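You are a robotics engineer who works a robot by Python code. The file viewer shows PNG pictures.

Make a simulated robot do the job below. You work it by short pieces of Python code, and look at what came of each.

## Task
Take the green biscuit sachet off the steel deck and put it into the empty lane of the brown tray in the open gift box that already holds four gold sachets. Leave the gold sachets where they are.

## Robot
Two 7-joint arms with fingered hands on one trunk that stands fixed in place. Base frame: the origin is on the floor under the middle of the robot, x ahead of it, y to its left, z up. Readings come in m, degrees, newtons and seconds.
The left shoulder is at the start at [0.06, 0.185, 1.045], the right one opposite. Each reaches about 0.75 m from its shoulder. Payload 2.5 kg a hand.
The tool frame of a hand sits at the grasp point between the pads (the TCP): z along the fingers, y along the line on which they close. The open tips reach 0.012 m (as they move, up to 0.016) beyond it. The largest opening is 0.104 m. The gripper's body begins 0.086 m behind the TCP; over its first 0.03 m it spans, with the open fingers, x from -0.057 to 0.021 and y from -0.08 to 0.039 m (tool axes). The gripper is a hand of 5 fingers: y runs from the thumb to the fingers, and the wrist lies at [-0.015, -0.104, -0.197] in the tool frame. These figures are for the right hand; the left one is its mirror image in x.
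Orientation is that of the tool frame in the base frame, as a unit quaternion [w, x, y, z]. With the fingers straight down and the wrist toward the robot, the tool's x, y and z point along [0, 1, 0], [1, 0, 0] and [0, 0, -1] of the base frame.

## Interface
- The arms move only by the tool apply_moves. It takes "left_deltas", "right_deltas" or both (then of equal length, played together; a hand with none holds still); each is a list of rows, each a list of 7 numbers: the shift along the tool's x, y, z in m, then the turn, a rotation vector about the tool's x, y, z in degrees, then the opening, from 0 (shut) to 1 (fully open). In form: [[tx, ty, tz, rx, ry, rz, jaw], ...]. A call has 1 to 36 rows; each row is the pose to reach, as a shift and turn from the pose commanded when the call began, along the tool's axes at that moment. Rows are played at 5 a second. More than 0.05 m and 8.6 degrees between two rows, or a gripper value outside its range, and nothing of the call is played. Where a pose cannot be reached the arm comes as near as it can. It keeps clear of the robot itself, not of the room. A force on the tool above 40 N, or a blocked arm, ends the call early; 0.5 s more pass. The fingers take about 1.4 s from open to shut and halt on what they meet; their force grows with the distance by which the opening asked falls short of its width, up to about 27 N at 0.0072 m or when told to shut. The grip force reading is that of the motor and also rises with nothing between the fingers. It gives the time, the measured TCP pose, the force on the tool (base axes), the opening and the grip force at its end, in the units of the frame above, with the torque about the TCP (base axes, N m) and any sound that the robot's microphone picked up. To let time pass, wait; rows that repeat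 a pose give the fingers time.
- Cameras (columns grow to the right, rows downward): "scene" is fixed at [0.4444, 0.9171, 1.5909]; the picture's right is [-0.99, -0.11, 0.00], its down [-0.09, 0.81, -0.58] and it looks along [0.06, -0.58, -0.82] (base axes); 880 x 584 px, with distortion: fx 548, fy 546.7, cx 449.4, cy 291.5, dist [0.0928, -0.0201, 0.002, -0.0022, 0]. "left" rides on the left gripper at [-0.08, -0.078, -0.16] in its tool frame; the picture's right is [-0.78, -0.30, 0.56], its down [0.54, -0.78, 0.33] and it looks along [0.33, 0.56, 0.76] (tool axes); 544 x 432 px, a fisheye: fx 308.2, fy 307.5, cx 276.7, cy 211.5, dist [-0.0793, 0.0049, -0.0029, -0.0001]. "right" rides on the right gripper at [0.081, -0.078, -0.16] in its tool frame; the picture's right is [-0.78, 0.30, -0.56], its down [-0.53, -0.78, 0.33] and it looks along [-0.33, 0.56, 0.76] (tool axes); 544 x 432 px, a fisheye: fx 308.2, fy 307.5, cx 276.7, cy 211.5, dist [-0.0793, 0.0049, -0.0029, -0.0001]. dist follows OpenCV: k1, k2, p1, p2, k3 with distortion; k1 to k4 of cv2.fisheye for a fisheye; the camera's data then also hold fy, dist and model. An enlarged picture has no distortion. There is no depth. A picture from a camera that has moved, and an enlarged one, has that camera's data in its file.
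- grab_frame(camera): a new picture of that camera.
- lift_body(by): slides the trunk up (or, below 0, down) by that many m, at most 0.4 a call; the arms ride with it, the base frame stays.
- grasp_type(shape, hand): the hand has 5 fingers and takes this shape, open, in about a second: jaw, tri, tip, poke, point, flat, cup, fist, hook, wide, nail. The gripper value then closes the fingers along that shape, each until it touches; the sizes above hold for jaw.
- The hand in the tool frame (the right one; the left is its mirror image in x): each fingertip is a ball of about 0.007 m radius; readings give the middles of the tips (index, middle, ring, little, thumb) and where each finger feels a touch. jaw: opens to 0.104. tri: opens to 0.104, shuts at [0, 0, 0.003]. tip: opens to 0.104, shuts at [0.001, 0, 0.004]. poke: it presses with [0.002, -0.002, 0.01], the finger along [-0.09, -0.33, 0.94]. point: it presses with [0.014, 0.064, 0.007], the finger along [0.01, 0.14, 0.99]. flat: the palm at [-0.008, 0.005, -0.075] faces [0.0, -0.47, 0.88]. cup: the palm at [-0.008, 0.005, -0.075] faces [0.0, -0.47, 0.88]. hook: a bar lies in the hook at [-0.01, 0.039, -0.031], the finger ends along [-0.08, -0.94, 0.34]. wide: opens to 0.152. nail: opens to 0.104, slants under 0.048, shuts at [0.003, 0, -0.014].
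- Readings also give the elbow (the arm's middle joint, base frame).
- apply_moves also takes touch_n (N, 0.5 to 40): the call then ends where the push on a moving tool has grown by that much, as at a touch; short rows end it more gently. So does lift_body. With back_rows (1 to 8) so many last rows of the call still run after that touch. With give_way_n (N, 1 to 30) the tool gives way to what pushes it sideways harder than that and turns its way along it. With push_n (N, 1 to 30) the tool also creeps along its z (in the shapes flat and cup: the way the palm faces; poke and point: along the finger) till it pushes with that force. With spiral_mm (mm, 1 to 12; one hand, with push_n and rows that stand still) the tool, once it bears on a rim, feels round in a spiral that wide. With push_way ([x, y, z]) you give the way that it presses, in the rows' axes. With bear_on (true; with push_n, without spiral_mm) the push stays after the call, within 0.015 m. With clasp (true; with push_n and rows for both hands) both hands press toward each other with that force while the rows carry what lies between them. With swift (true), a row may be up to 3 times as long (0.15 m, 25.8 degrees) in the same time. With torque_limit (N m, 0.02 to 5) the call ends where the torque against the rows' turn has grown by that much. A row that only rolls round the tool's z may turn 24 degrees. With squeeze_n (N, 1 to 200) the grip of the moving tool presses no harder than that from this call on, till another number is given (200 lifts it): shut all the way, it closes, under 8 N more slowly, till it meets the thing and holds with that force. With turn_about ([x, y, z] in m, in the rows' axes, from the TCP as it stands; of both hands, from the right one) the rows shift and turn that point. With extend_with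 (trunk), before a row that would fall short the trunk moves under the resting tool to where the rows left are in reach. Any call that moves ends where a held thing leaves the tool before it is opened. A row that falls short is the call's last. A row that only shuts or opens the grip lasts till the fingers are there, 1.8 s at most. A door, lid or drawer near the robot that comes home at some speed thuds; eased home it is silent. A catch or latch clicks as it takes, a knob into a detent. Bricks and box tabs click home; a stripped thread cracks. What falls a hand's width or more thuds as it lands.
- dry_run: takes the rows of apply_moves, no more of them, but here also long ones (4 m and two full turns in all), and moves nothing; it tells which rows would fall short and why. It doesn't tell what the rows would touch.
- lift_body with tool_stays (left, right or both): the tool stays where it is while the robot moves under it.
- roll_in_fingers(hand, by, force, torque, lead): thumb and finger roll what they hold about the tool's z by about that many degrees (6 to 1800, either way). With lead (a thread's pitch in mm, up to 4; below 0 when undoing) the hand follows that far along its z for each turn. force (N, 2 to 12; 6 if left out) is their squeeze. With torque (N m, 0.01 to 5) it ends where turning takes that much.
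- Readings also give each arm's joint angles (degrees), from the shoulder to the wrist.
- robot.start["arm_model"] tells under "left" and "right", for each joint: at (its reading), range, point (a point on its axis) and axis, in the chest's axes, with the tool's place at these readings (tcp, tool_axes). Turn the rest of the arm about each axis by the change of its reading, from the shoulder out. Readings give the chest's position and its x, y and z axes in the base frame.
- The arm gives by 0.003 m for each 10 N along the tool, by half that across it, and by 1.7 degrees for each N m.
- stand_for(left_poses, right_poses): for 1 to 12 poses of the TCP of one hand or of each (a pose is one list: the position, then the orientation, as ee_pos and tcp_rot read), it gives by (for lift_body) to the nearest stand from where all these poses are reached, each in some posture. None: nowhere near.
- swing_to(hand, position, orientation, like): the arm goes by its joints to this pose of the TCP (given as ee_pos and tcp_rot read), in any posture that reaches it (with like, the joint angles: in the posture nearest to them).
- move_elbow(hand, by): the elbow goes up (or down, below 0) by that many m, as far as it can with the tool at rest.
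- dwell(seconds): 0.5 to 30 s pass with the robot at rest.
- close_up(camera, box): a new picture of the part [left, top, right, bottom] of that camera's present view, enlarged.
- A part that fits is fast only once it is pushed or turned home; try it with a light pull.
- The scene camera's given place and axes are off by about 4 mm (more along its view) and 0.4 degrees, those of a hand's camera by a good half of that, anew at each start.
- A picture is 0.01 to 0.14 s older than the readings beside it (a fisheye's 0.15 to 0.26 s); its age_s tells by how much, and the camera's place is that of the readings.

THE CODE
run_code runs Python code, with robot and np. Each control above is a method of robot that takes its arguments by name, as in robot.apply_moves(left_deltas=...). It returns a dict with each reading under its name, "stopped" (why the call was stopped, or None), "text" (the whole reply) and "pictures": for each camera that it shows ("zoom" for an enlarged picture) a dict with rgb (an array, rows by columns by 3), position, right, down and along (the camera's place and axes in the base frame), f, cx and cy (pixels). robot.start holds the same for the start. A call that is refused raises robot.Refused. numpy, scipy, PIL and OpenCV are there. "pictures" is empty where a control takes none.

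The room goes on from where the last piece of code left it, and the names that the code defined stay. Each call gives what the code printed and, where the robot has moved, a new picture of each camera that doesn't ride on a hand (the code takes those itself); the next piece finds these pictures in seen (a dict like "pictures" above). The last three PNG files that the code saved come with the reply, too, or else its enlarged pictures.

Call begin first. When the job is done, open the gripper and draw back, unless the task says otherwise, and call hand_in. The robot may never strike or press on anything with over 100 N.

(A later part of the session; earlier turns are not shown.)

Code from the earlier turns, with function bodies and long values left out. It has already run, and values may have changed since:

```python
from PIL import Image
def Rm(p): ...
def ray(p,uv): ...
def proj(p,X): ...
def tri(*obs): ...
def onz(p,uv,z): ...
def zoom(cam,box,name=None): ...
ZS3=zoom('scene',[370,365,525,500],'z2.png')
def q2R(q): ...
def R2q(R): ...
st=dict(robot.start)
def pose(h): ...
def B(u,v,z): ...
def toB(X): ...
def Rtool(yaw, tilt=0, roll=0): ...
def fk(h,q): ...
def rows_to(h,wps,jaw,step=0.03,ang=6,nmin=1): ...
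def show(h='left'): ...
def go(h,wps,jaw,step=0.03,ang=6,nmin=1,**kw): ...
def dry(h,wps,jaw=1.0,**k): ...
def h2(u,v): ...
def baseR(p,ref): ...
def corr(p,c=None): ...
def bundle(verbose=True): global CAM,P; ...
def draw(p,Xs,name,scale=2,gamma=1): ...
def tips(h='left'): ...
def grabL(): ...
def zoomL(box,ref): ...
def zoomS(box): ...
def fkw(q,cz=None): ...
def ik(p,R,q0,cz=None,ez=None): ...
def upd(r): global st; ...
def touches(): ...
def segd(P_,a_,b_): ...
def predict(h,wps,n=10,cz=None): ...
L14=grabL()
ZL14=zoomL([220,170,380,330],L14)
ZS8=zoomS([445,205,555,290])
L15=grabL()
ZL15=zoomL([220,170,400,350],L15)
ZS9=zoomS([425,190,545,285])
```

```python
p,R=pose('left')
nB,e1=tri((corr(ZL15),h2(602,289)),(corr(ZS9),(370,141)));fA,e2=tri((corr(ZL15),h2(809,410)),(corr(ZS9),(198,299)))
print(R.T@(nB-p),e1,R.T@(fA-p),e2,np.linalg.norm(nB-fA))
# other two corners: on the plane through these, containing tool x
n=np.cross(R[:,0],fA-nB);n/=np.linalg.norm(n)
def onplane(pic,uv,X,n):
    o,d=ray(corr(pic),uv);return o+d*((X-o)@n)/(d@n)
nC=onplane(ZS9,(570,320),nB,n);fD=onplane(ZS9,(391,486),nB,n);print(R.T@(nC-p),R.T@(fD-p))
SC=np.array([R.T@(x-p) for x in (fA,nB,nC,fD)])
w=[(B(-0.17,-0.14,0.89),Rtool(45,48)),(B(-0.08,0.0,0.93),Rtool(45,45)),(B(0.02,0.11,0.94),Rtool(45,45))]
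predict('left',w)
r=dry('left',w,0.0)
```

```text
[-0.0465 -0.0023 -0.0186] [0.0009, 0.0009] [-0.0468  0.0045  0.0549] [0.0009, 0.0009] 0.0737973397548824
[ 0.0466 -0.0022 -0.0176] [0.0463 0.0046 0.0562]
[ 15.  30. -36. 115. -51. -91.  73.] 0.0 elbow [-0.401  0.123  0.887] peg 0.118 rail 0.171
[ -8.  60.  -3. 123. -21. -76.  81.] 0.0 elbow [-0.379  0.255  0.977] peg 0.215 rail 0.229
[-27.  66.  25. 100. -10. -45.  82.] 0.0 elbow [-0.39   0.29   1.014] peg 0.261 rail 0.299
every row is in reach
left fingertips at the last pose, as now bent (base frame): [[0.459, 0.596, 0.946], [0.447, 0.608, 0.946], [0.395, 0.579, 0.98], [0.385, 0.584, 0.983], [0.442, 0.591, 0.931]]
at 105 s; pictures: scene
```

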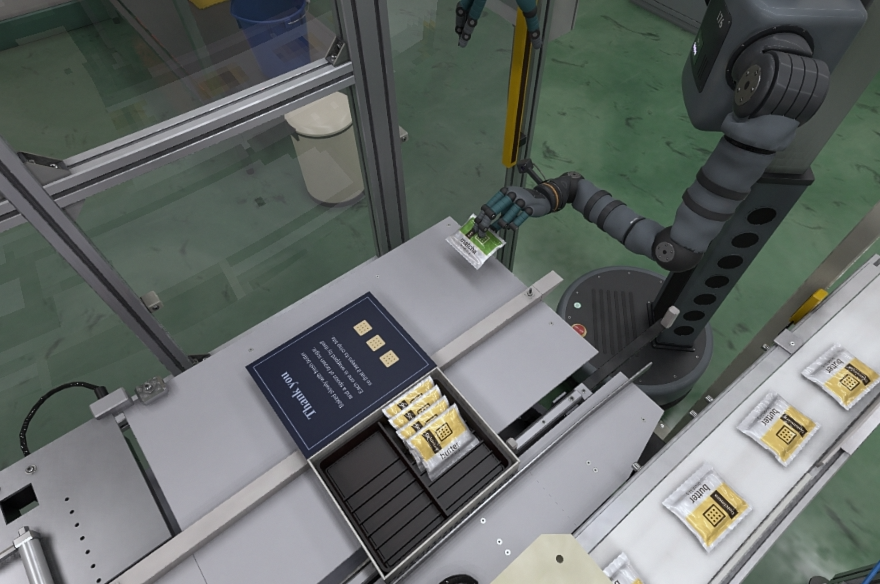

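```python
w=[(B(-0.15,-0.16,0.875),Rtool(42,50)),(B(0.0,-0.13,0.90),Rtool(35,45)),(B(0.09,-0.02,0.915),Rtool(40,45)),(B(0.11,0.115,0.92),Rtool(45,45))]
predict('left',w)
r=dry('left',w,0.0)
```

```text
[ 18.  30. -38. 107. -51. -85.  78.] 0.0 elbow [-0.395  0.118  0.891] peg 0.123 rail 0.156
[ 29.  44. -28.  89. -24. -55.  76.] 0.0 elbow [-0.337  0.142  0.949] peg 0.187 rail 0.196
[ 31.  55. -23.  72. -17. -39.  77.] 0.0 elbow [-0.322  0.174  0.985] peg 0.226 rail 0.255
[ 15.  68. -14.  68. -14. -29.  87.] 0.0 elbow [-0.336  0.235  1.02 ] peg 0.265 rail 0.319
every row is in reach
left fingertips at the last pose, as now bent (base frame): [[0.519, 0.664, 0.926], [0.507, 0.676, 0.926], [0.455, 0.646, 0.96], [0.445, 0.651, 0.963], [0.502, 0.658, 0.911]]
at 105 s; pictures: scene
```

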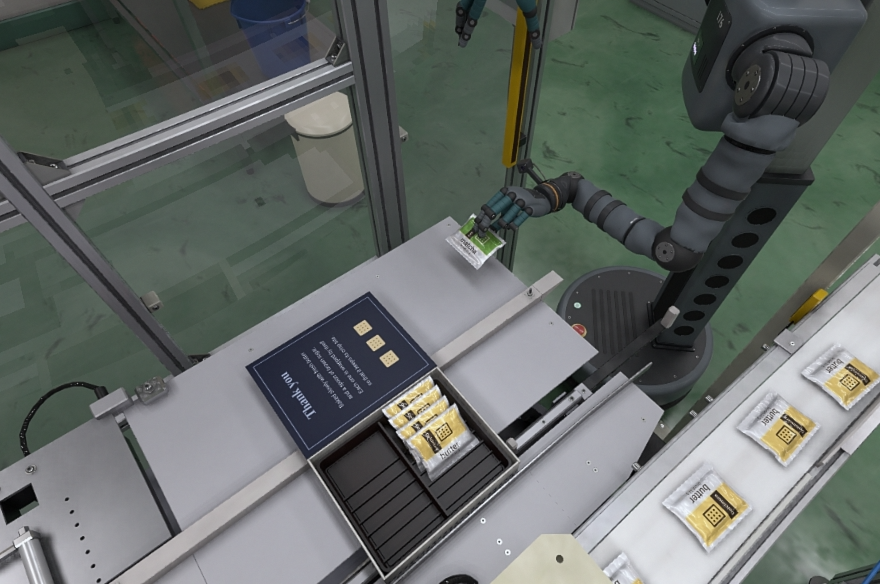

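```python
p15,R15=pose('left')
def toolplane(pic,uv,x,p,R):
    return R.T@(onplane(pic,uv,p+R[:,0]*x,R[:,0])-p)
print('IP',toolplane(ZL15,h2(402,627),-0.009,p15,R15),'MCP',toolplane(ZL15,h2(190,745),0.0,p15,R15),toolplane(ZL15,h2(190,745),0.005,p15,R15),ZL15['f'])
go('left',w[:2],0.0,step=0.015,ang=3);touches()
if st['stopped'] is None:
    go('left',w[2:],0.0,step=0.015,ang=3);touches()
upd(robot.dwell(seconds=0.6))
L16=grabL();draw(L16,[],'z1.png')
```

```text
IP [-0.009  -0.0209 -0.0128] MCP [ 0.     -0.0325 -0.0426] [ 0.005  -0.0296 -0.0354] 799.3
t 109.4 stop None p [0.6024 0.4114 0.9018] box [-0.0008 -0.1301  0.9018] y [0.573  0.4068 0.7114] z [ 0.5788  0.4136 -0.7027] F [0.9, -0.6, -0.7] gap 0.0084 grip 3.3 q [28.0, 44.0, -27.0, 89.5, -25.6, -56.1, 75.4] elbow [0.1699, 0.3657, 0.9459] chest [0.0039, 0.0027, 1.1151]
   gap 0.0084 grip 3.3 z 0.9018 meanF None tips [[-0.0078, 0.011, 0.0039], [0.0089, 0.01, 0.0046], [-0.0001, -0.0115, 0.0033]] touch [[-0.0082, 0.0043, 0.0038], [0.0087, 0.0044, 0.0039], None, None, [-0.0001, -0.0058, 0.0022]]
t 113.9 stop None p [0.5084 0.6652 0.9186] box [0.1121 0.1158 0.9186] y [0.5037 0.4999 0.7046] z [ 0.5027  0.4937 -0.7096] F [-0.4, 0.5, -0.5] gap 0.0084 grip 2.6 q [15.0, 67.5, -12.3, 67.0, -13.6, -27.9, 85.5] elbow [0.1066, 0.4308, 1.0192] chest [0.0036, 0.0035, 1.1157]
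   gap 0.0084 grip 2.6 z 0.9186 meanF None tips [[-0.0078, 0.011, 0.0039], [0.0089, 0.01, 0.0046], [-0.0001, -0.0115, 0.0033]] touch [[-0.0081, 0.0039, 0.0036], [0.0091, 0.0039, 0.0046], None, None, [0.0006, -0.0067, 0.0026]]
at 114 s; pictures: scene, z1.png
```

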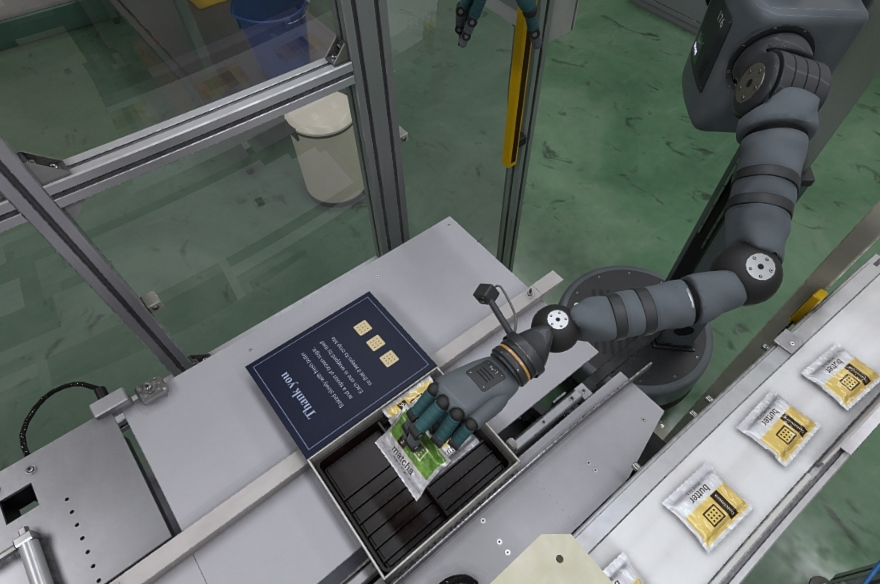

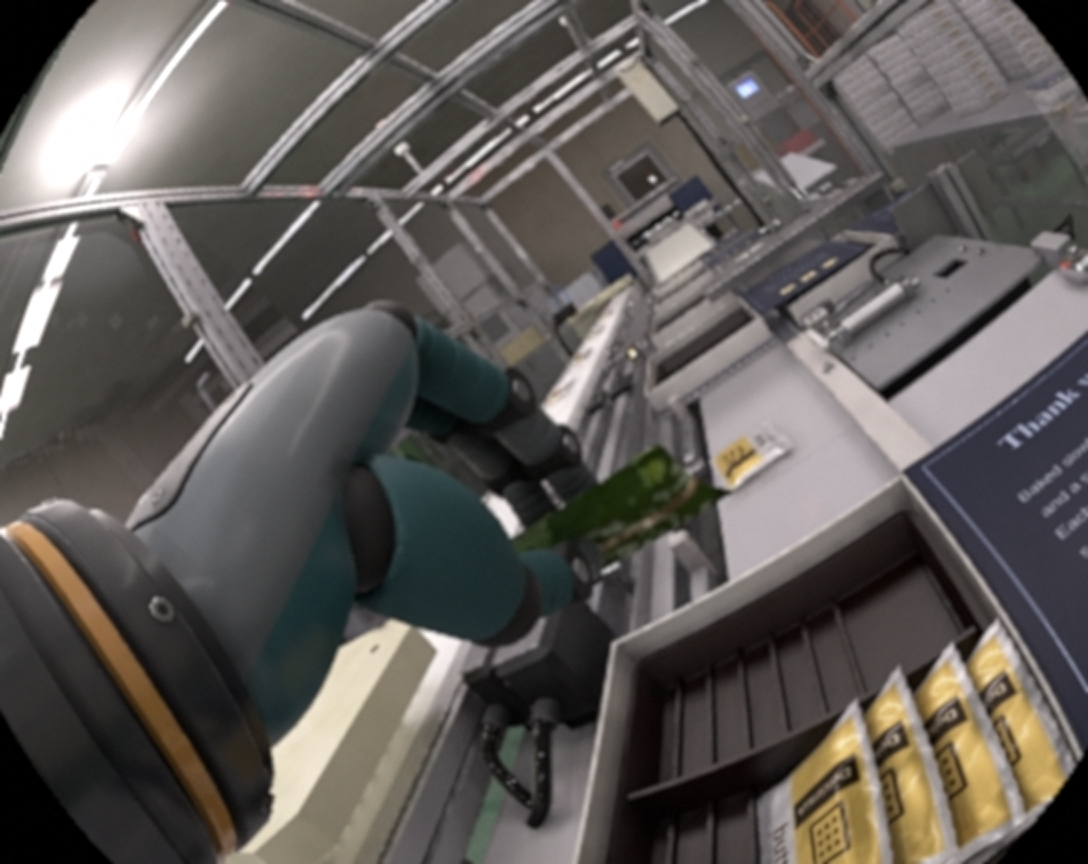

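```python
upd(robot.lift_body(by=-0.05));show();touches()
w=[(B(0.172,0.115,0.92),Rtool(45,45))]
predict('left',w)
r=dry('left',w,0.0)
if 'every row' in r['text']:
    go('left',w,0.0,step=0.008);touches()
    print('elbow',toB(st['left_elbow']),'right',pose('right')[0])
```

```text
t 115.7 stop None p [0.5108 0.665  0.8682] box [0.1137 0.114  0.8682] y [0.5059 0.4986 0.7039] z [ 0.5015  0.4939 -0.7103] F [0.0, 0.2, -1.2] gap 0.0084 grip 3.0 q [16.0, 68.0, -14.1, 66.6, -13.9, -27.9, 86.7] elbow [0.1097, 0.4326, 0.9679] chest [0.0028, 0.0028, 1.0656]
   gap 0.0084 grip 3.0 z 0.8682 meanF None tips [[-0.0078, 0.011, 0.0039], [0.0089, 0.01, 0.0046], [-0.0001, -0.0115, 0.0033]] touch [[-0.0078, 0.0044, 0.0037], [0.0091, 0.0043, 0.0049], None, None, [-0.0002, -0.0063, 0.0019]]
[ 52.  63. -33.  41.   4. -17.  60.] 0.0 elbow [-0.297  0.178  0.995] peg 0.241 rail 0.298
every row is in reach
left fingertips at the last pose, as now bent (base frame): [[0.562, 0.708, 0.925], [0.55, 0.72, 0.925], [0.498, 0.691, 0.959], [0.488, 0.695, 0.962], [0.545, 0.702, 0.91]]
t 118.7 stop None p [0.5493 0.7065 0.9201] box [0.1703 0.1161 0.9201] y [0.4951 0.4988 0.7114] z [ 0.503   0.5031 -0.7028] F [0.6, -0.1, 0.1] gap 0.0091 grip 2.9 q [49.3, 63.2, -31.4, 43.0, 2.2, -17.8, 61.8] elbow [0.1707, 0.422, 0.9942] chest [0.0032, 0.0029, 1.0656]
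   gap 0.0091 grip 2.9 z 0.9201 meanF None tips [[-0.009, 0.0099, 0.0021], [0.0083, 0.01, 0.0041], [-0.0001, -0.0115, 0.0033]] touch [[-0.009, 0.0038, 0.0035], [0.0076, 0.0035, 0.0035], None, None, [-0.0004, -0.006, 0.0022]]
elbow [-0.2986  0.1826  0.9942] right [0.4546 0.0674 1.0502]
at 119 s; pictures: scene
```

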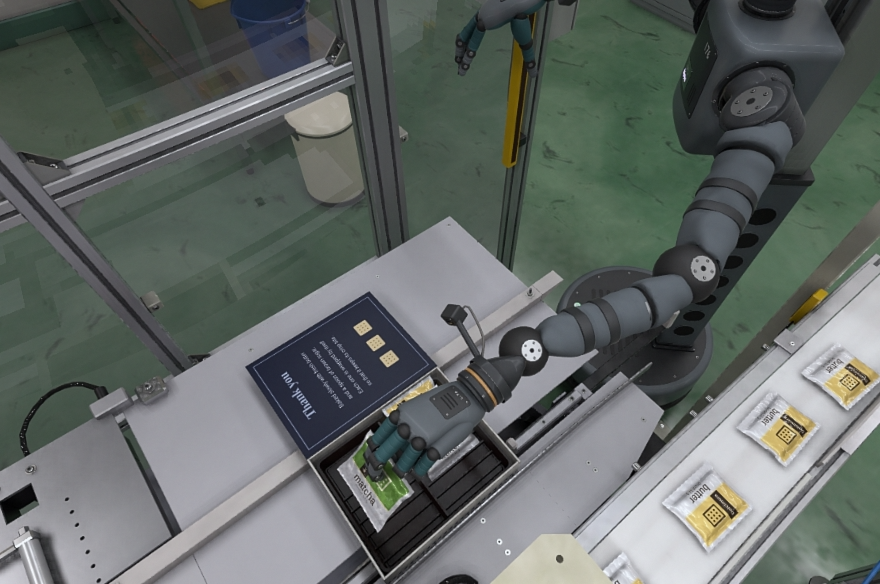

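```python
upd(robot.lift_body(by=-0.08,touch_n=5));show();touches()
upd(robot.dwell(seconds=0.6))
def sach():
    p,R=pose('left');return SC@R.T+p
print(toB(sach()))
lane=[B(0.123,0.007,0.777),B(0.123,0.181,0.777),B(0.2228,0.064,0.758),B(0.2228,0.166,0.758)]
L17=grabL();ZL17=zoomL([240,180,460,400],L17);draw(ZL17,list(sach())+lane,'z1.png',2,0.65)
ZS10=zoomS([300,400,480,584]);draw(ZS10,list(sach())+lane,'z2.png',1,0.65)
```

```text
t 124.5 stop None p [0.5482 0.7061 0.8398] box [0.1692 0.1166 0.8398] y [0.4971 0.4988 0.71  ] z [ 0.503   0.5011 -0.7042] F [-0.2, 0.1, 0.3] gap 0.0104 grip 2.9 q [50.3, 63.4, -33.6, 42.5, 1.8, -17.4, 63.6] elbow [0.1705, 0.4232, 0.9138] chest [0.0039, 0.0031, 0.9862]
   gap 0.0104 grip 2.9 z 0.8398 meanF None tips [[-0.0081, 0.0106, 0.0029], [0.0086, 0.0102, 0.0031], [0.0016, -0.0126, 0.0031]] touch [[-0.0085, 0.0043, 0.0027], [0.0088, 0.0043, 0.0036], None, None, [0.0006, -0.0062, 0.0015]]
[[0.2112 0.07   0.8042]
 [0.1544 0.0702 0.8512]
 [0.155  0.1633 0.8507]
 [0.212  0.1631 0.8035]]
at 125 s; pictures: scene, z1.png, z2.png
```

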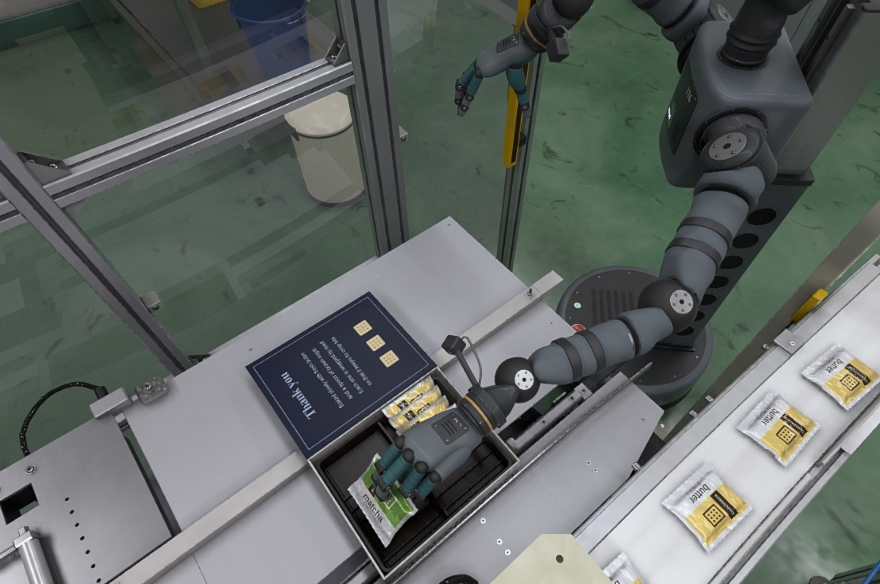

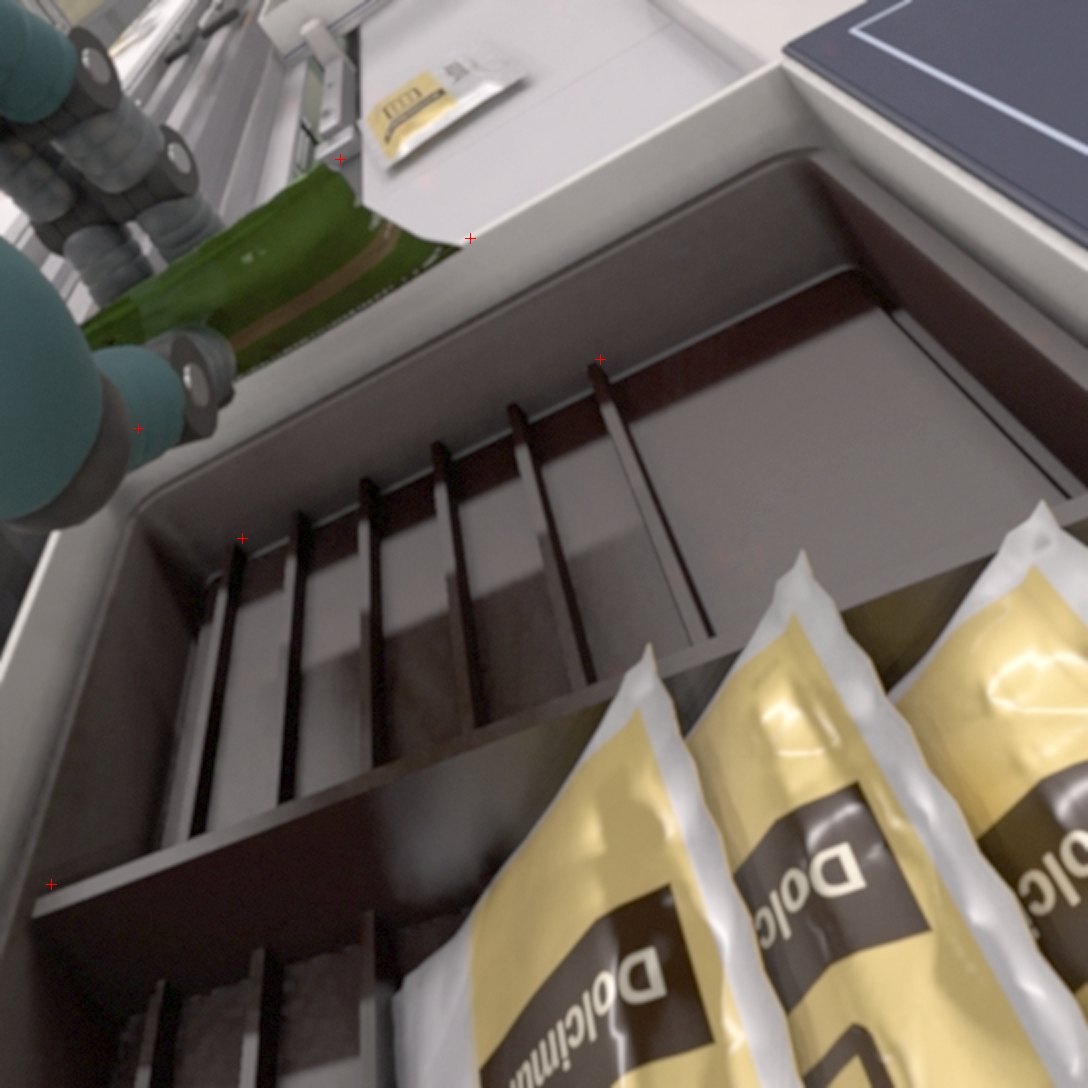

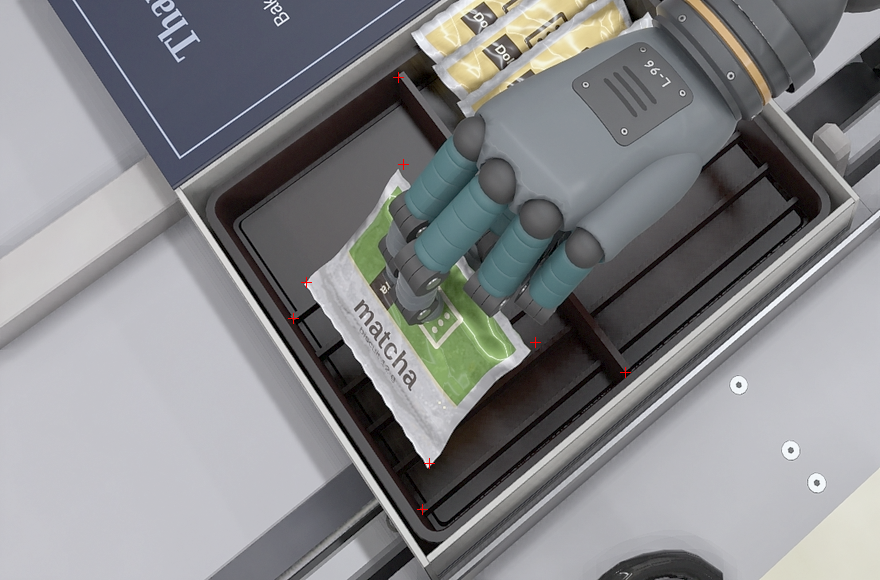

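```python
go('left',[(B(0.172,0.116,0.84),Rtool(45,45))],0.0,nmin=3)
upd(robot.lift_body(by=-0.04,touch_n=2));show();touches()
upd(robot.dwell(seconds=0.6));touches();print(toB(sach()),toB(tips()[[0,1,4]]))
L18=grabL();ZL18=zoomL([230,170,450,390],L18);draw(ZL18,list(sach())+lane,'z1.png',2,0.65)
ZS10=zoomS([300,400,480,584]);draw(ZS10,list(sach())+lane,'z2.png',1,0.65)
```

```text
t 126.1 stop None p [0.5513 0.7082 0.8395] box [0.1729 0.1159 0.8395] y [0.4974 0.5047 0.7056] z [ 0.5005  0.4974 -0.7086] F [0.0, -0.6, -0.8] gap 0.0104 grip 3.1 q [52.7, 62.6, -35.3, 39.9, 3.9, -16.5, 61.5] elbow [0.1782, 0.4209, 0.9154] chest [0.0039, 0.003, 0.9862]
t 129.1 stop None p [0.5514 0.7073 0.8002] box [0.1723 0.1152 0.8002] y [0.498  0.5058 0.7044] z [ 0.5002  0.496  -0.7098] F [-0.4, 0.7, -0.4] gap 0.0104 grip 3.3 q [52.1, 62.4, -33.9, 40.1, 3.7, -16.6, 60.7] elbow [0.1778, 0.4186, 0.8783] chest [0.0037, 0.0028, 0.9456]
   gap 0.0104 grip 3.3 z 0.8002 meanF None tips [[-0.0086, 0.0096, 0.0047], [0.0086, 0.0102, 0.0031], [0.0002, -0.0118, 0.002]] touch [[-0.0088, 0.0049, 0.0036], [0.0092, 0.0042, 0.0031], None, None, [0.0007, -0.006, 0.0022]]
   gap 0.0104 grip 2.7 z 0.8001 meanF [-0.25, 0.37, -0.33] tips [[-0.0086, 0.0096, 0.0047], [0.0086, 0.0102, 0.0031], [0.0002, -0.0118, 0.002]] touch [[-0.0094, 0.005, 0.0038], [0.0089, 0.0045, 0.0038], None, None, [0.0007, -0.0067, 0.0022]]
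[[0.2142 0.0681 0.7646]
 [0.1576 0.0686 0.8119]
 [0.1582 0.1618 0.8107]
 [0.215  0.1612 0.7632]] [[0.1824 0.1066 0.8036]
 [0.1817 0.1238 0.805 ]
 [0.1653 0.1152 0.7904]]
at 130 s; pictures: scene, z1.png, z2.png
```

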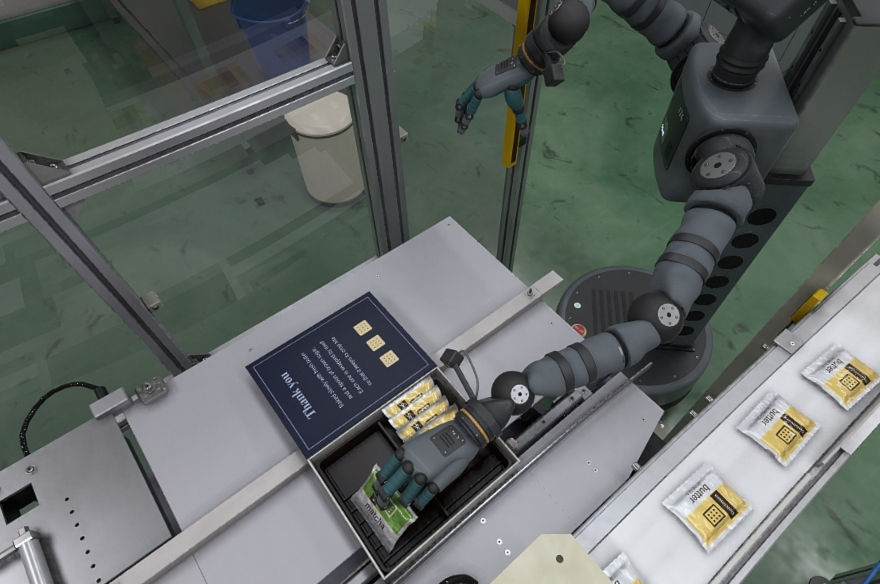

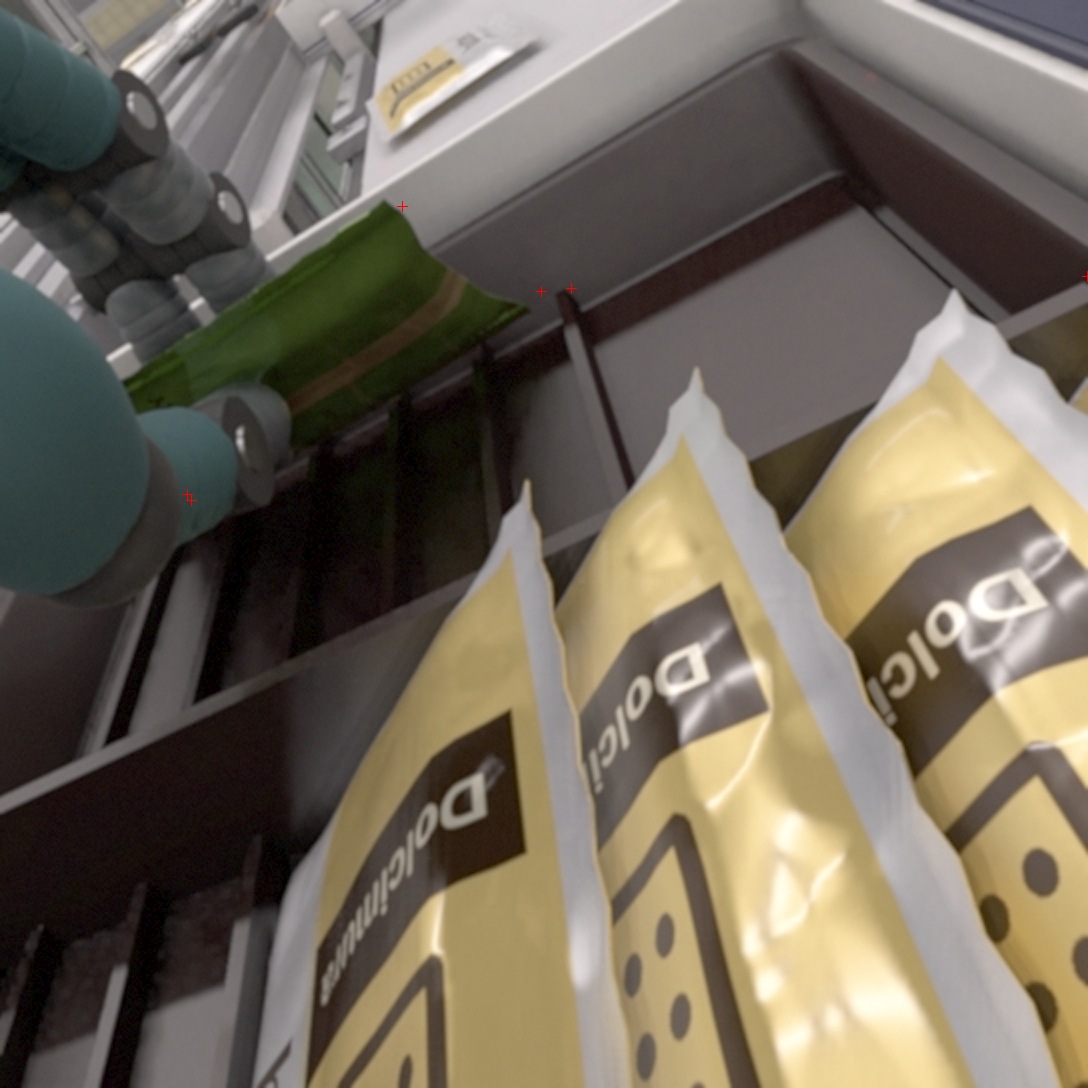

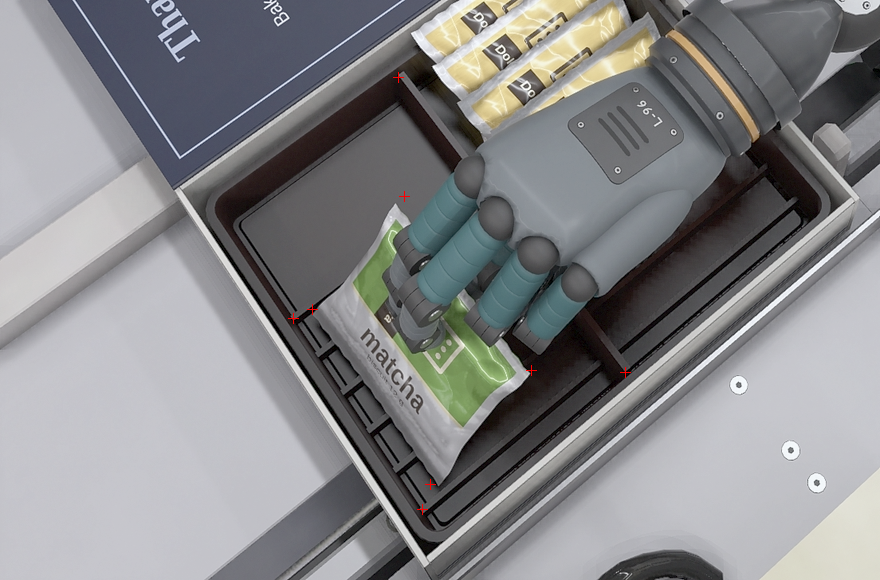

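```python
go('left',[(B(0.1735,0.1155,0.7955),Rtool(45,45))],0.0,step=0.0012,touch_n=2);touches()
for j in (0.14,0.2,0.26):
    upd(robot.apply_moves(left_deltas=[[0,0,0,0,0,0,j]]*2));touches()
upd(robot.dwell(seconds=0.6));touches();print(toB(tips()[[0,1,4]]))
L18=grabL();ZL18=zoomL([230,170,450,390],L18);draw(ZL18,[],'z1.png',2,0.65)
ZS10=zoomS([300,400,480,584]);draw(ZS10,[],'z2.png',1,0.65)
```

```text
t 131.0 stop None p [0.5518 0.7094 0.795 ] box [0.1741 0.1164 0.795 ] y [0.4988 0.4985 0.709 ] z [ 0.4999  0.5028 -0.7052] F [-0.4, -0.1, -0.2] gap 0.0105 grip 3.0 q [51.9, 61.3, -32.8, 38.5, 1.4, -15.4, 61.3] elbow [0.1772, 0.4164, 0.8726] chest [0.0036, 0.0027, 0.9456]
   gap 0.0105 grip 3.0 z 0.795 meanF None tips [[-0.0086, 0.0096, 0.0047], [0.0086, 0.0102, 0.0031], [0.0002, -0.0118, 0.002]] touch [[-0.009, 0.005, 0.004], [0.0083, 0.0043, 0.0041], None, None, [0.0013, -0.0061, 0.0019]]
   gap 0.0122 grip 0.1 z 0.7949 meanF [0.0, -0.08, 0.06] tips [[-0.0081, 0.0118, 0.004], [0.0092, 0.0117, 0.0034], [0.0019, -0.0141, 0.0027]] touch None
   gap 0.0184 grip 0.2 z 0.795 meanF [-0.12, -0.07, -0.02] tips [[-0.008, 0.0144, 0.0041], [0.0095, 0.0151, 0.0042], [0.0014, -0.0168, 0.0028]] touch None
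   gap 0.0291 grip 0.0 z 0.7949 meanF [0.17, 0.09, -0.05] tips [[-0.0078, 0.0197, 0.0035], [0.0088, 0.0195, 0.0042], [0.0, -0.0221, 0.0031]] touch None
   gap 0.0288 grip 0.0 z 0.7949 meanF [-0.11, -0.14, -0.31] tips [[-0.0078, 0.0197, 0.0035], [0.0088, 0.0195, 0.0042], [0.0, -0.0221, 0.0031]] touch None
[[0.1903 0.1087 0.8064]
 [0.1907 0.1253 0.8058]
 [0.1606 0.1165 0.777 ]]
at 134 s; pictures: scene, z1.png, z2.png
```

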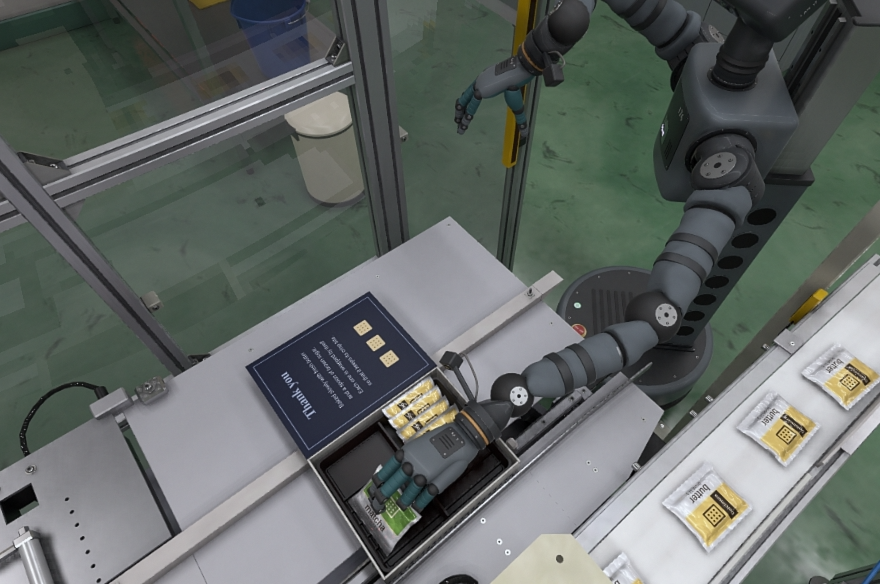

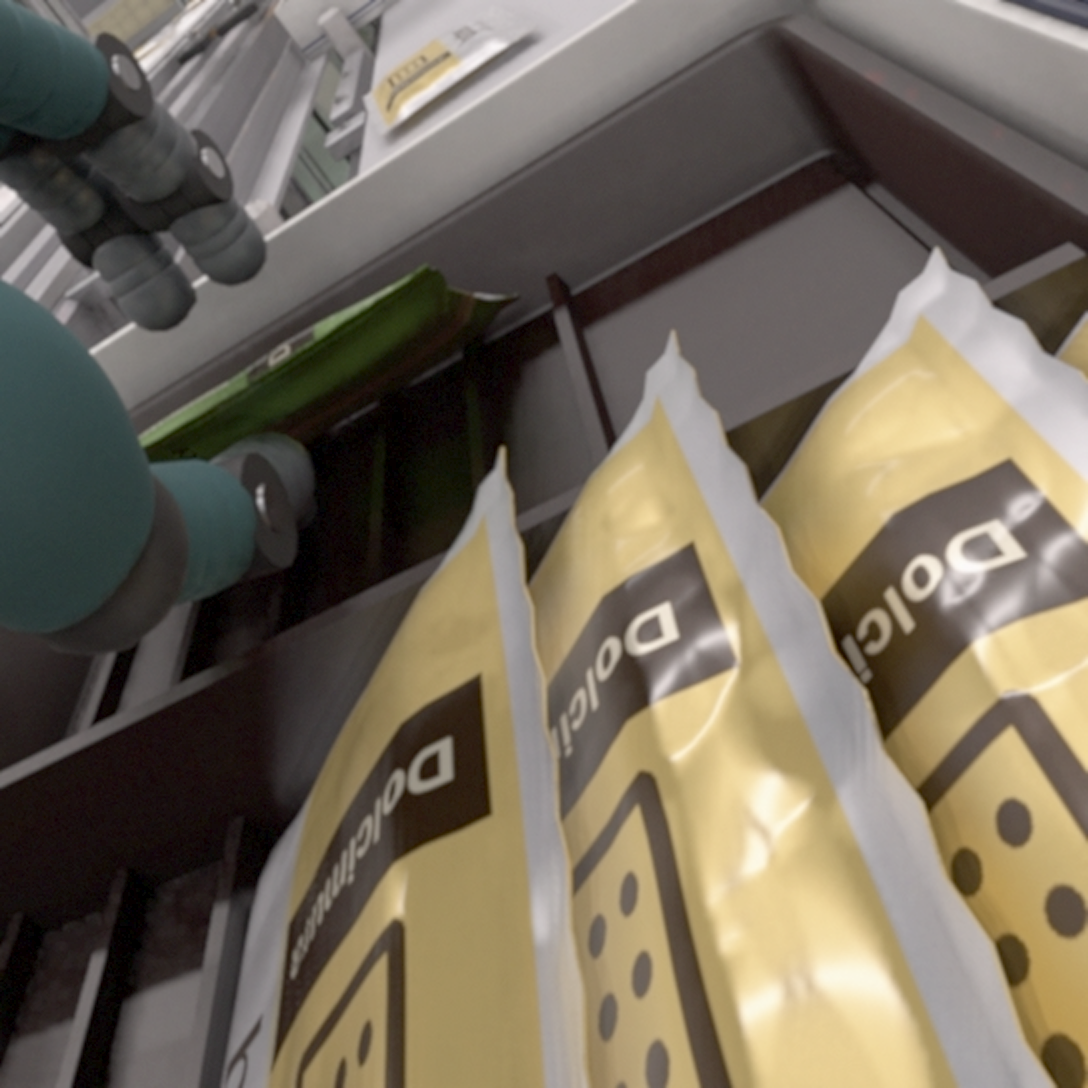

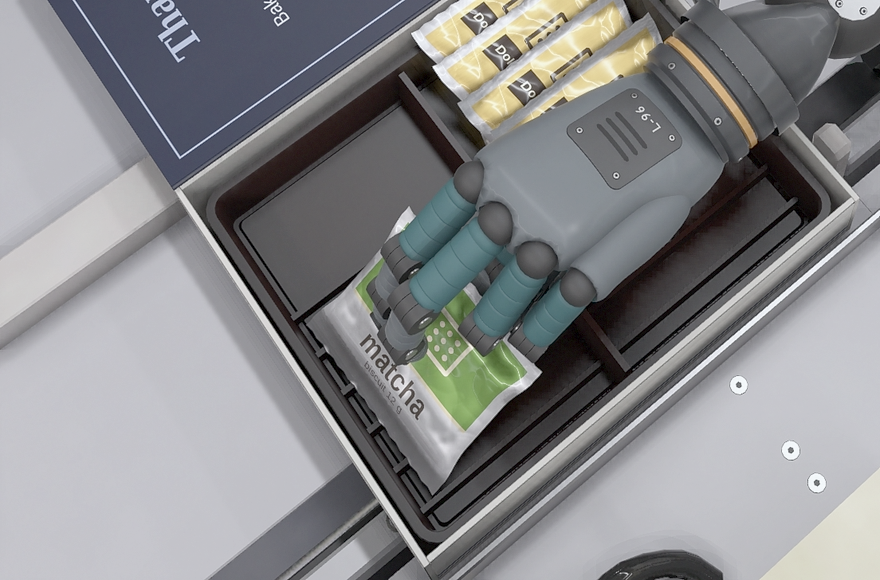

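```python
go('left',[(B(0.1626,0.116,0.793),Rtool(45,38))],0.26,step=0.0012,ang=0.8,touch_n=2);touches();print(toB(tips()[[4]]))
upd(robot.dwell(seconds=0.5))
L18=grabL();ZL18=zoomL([230,170,450,390],L18);draw(ZL18,[],'z1.png',2,0.65)
if st['stopped'] is None and not st.get('left_touch'):
    go('left',[(B(0.155,0.116,0.7955),Rtool(45,33))],0.26,step=0.001,ang=0.8,touch_n=2);touches();print(toB(tips()[[4]]));print([l for l in st['text'].split('\n') if 'sound' in l or 'hear' in l])
    upd(robot.dwell(seconds=0.6))
L19=grabL();ZL19=zoomL([230,170,450,390],L19);draw(ZL19,[],'z2.png',2,0.65)
ZS10=zoomS([300,400,480,584]);draw(ZS10,[],'z3.png',1,0.65)
```

```text
t 136.7 stop None p [0.543  0.7016 0.7938] box [0.1624 0.1171 0.7938] y [0.5593 0.5535 0.6171] z [ 0.4392  0.4335 -0.7869] F [0.1, -0.4, -0.4] gap 0.0288 grip 0.0 q [57.1, 65.9, -44.1, 42.3, 24.9, -21.8, 47.3] elbow [0.172, 0.4276, 0.8929] chest [0.0036, 0.0028, 0.9455]
   gap 0.0288 grip 0.0 z 0.7938 meanF None tips [[-0.0078, 0.0197, 0.0035], [0.0088, 0.0195, 0.0042], [0.0, -0.0221, 0.0031]] touch None
[[0.1469 0.1172 0.7777]]
t 139.5 stop None p [0.54   0.6947 0.7957] box [0.1554 0.1143 0.7957] y [0.5977 0.5908 0.5419] z [ 0.3808  0.3856 -0.8404] F [0.2, -0.6, 0.0] gap 0.0288 grip 0.2 q [61.3, 66.6, -46.6, 43.2, 35.4, -28.3, 37.1] elbow [0.1738, 0.4257, 0.9004] chest [0.0037, 0.0028, 0.9455]
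   gap 0.0288 grip 0.2 z 0.7957 meanF None tips [[-0.0078, 0.0197, 0.0035], [0.0088, 0.0195, 0.0042], [0.0, -0.0221, 0.0031]] touch None
[[0.1385 0.1145 0.7811]]
[]
at 140 s; pictures: scene, z1.png, z2.png, z3.png
```

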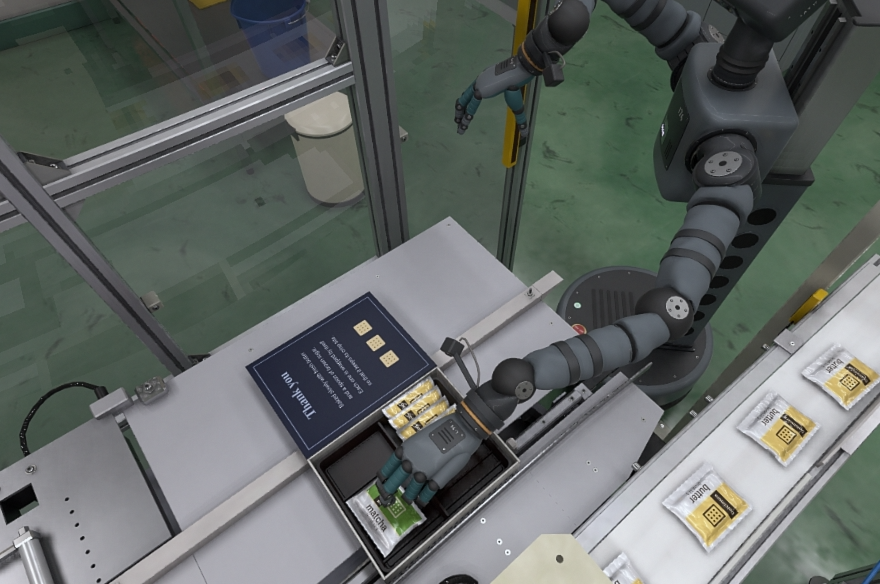

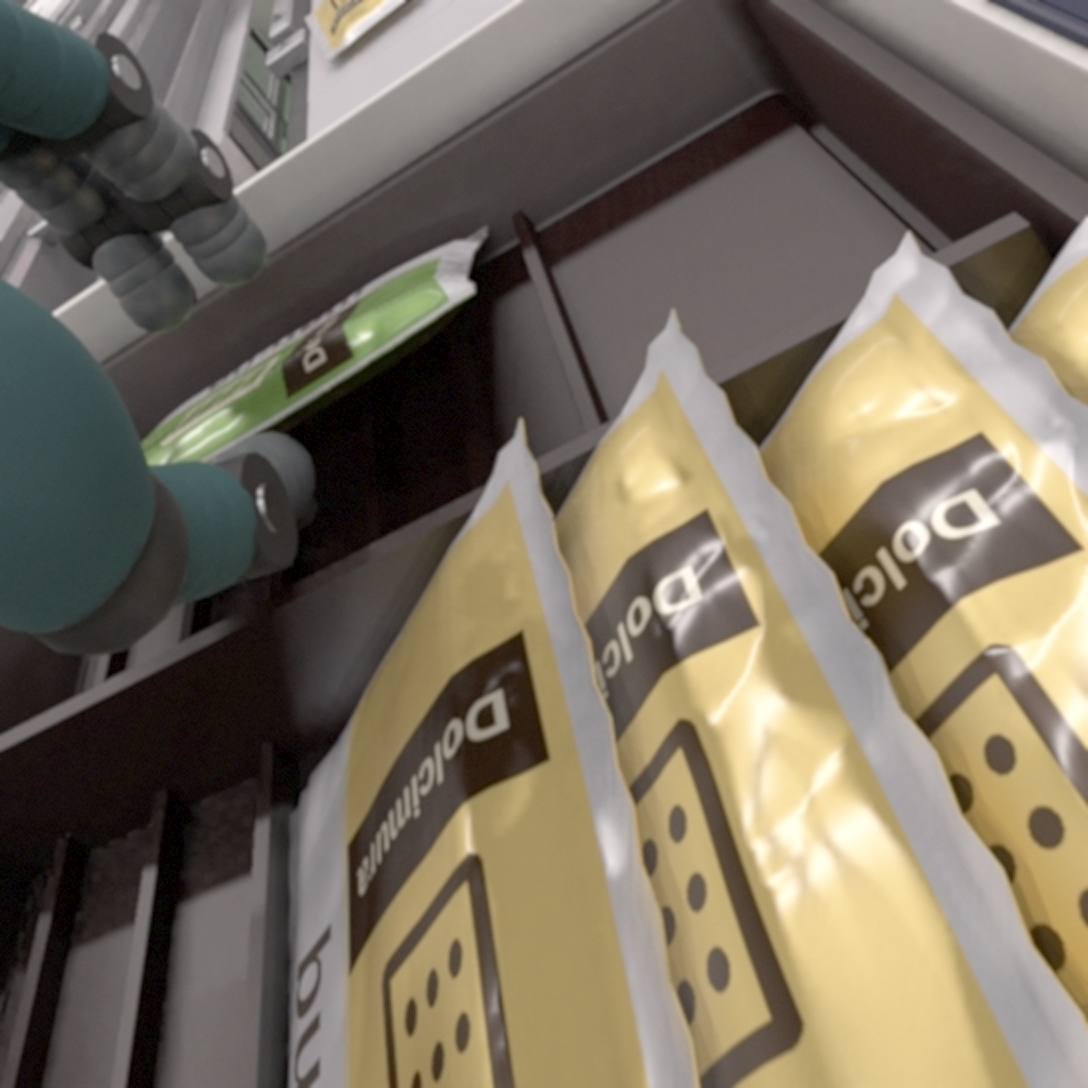

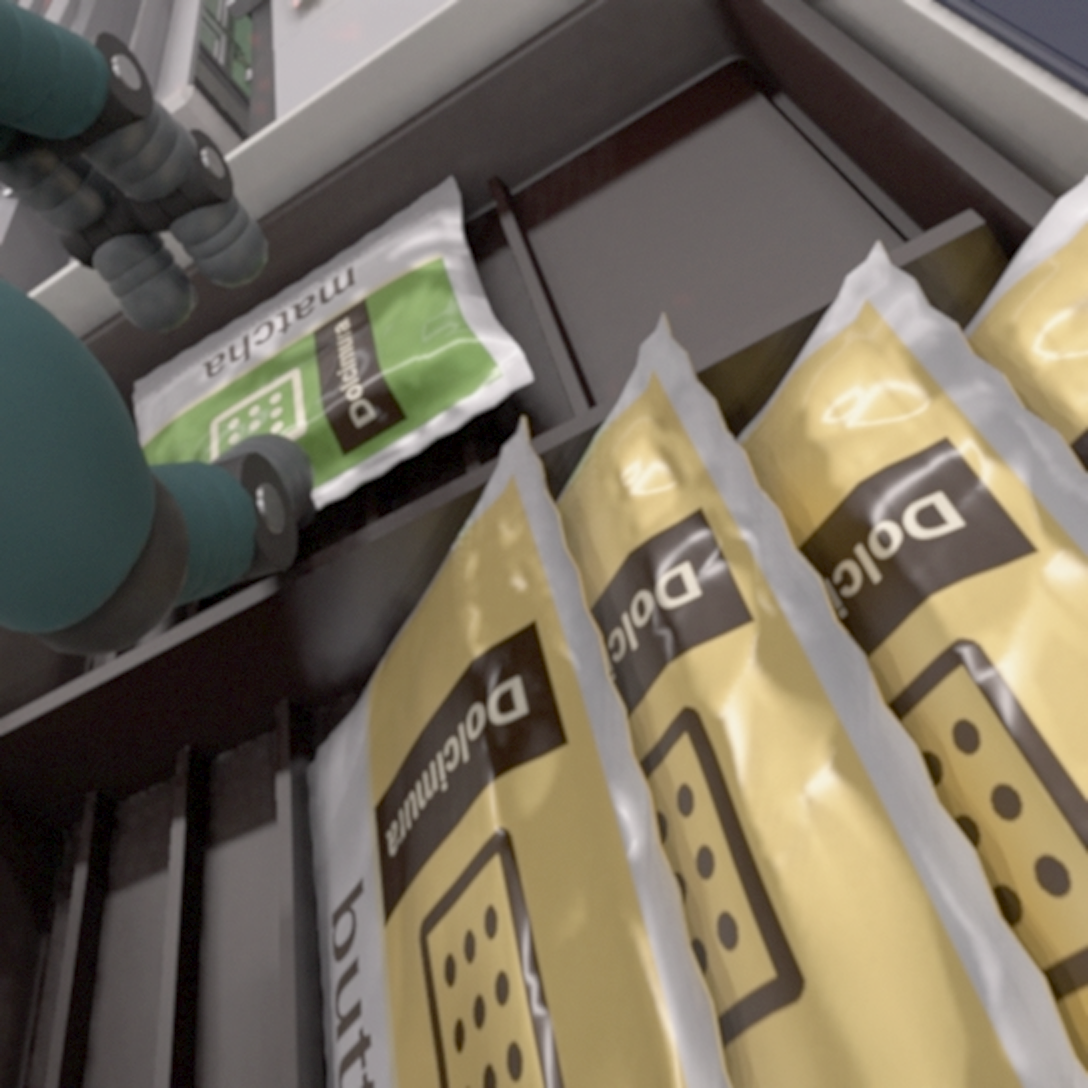

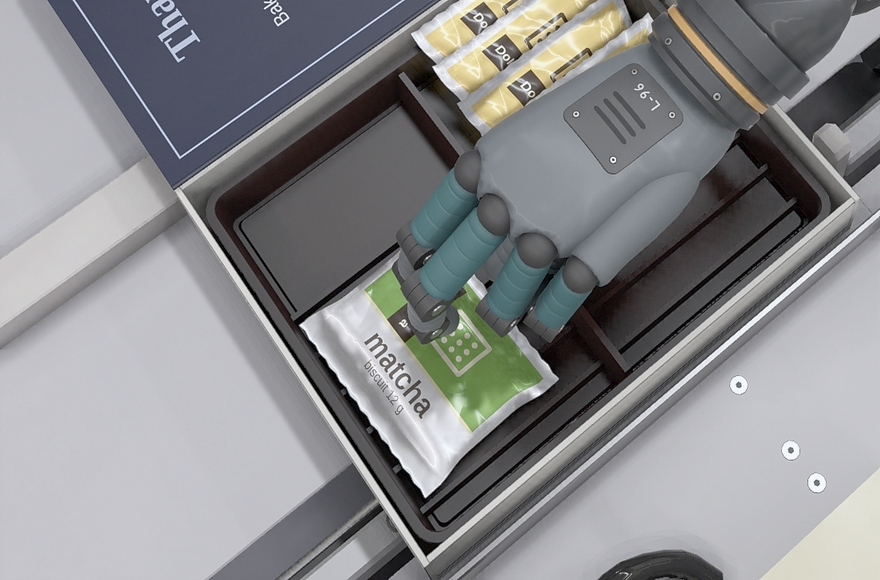

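```python
upd(robot.lift_body(by=0.13));show()
w=[(B(-0.06,0.0,0.98),Rtool(35,20))]
predict('left',w)
r=dry('left',w,1.0)
if 'every row' in r['text']: go('left',w,1.0,step=0.02,ang=4)
upd(robot.dwell(seconds=2.0));show()
ZE=zoomS([290,340,540,584]);Image.fromarray(ZE['rgb']).save('z1.png')
ZE3=zoomS([370,365,525,500])
Image.fromarray(np.hstack([ZS3['rgb'],ZE3['rgb']])).save('z2.png')
L20=grabL();draw(L20,[],'z3.png')
```

```text
t 142.3 stop None p [0.5403 0.6932 0.925 ] box [0.1545 0.1131 0.925 ] y [0.5982 0.5916 0.5404] z [ 0.3803  0.3841 -0.8414] F [0.0, 0.0, -0.1] gap 0.0288 grip 0.1 q [61.6, 66.8, -47.1, 43.5, 35.5, -28.6, 37.4] elbow [0.1746, 0.4264, 1.0283] chest [0.003, 0.0023, 1.0737]
[ 57.  89. -44. 112.  46. -71.  61.] 0.0 elbow [-0.337  0.268  1.075] peg 0.301 rail 0.37
every row is in reach
left fingertips at the last pose, as now bent (base frame): [[0.49, 0.467, 0.983], [0.48, 0.481, 0.983], [0.433, 0.468, 1.03], [0.424, 0.476, 1.035], [0.453, 0.451, 0.969]]
t 145.9 stop None p [0.4683 0.4617 0.98  ] box [-0.0601  0.0003  0.98  ] y [0.7653 0.54   0.3502] z [ 0.2863  0.2017 -0.9367] F [0.3, -0.3, -0.3] gap 0.0982 grip 0.0 q [53.3, 88.8, -40.5, 112.0, 44.6, -71.4, 61.6] elbow [0.0852, 0.4555, 1.0735] chest [0.0039, 0.0024, 1.074]
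t 147.9 stop None p [0.4683 0.4617 0.9801] box [-0.0601  0.0003  0.9801] y [0.7653 0.54   0.3502] z [ 0.2863  0.2017 -0.9367] F [0.2, -0.2, 0.5] gap 0.0982 grip 0.0 q [53.3, 88.8, -40.5, 112.0, 44.6, -71.4, 61.6] elbow [0.0852, 0.4555, 1.0735] chest [0.0039, 0.0024, 1.074]
at 148 s; pictures: scene, z1.png, z2.png, z3.png
```

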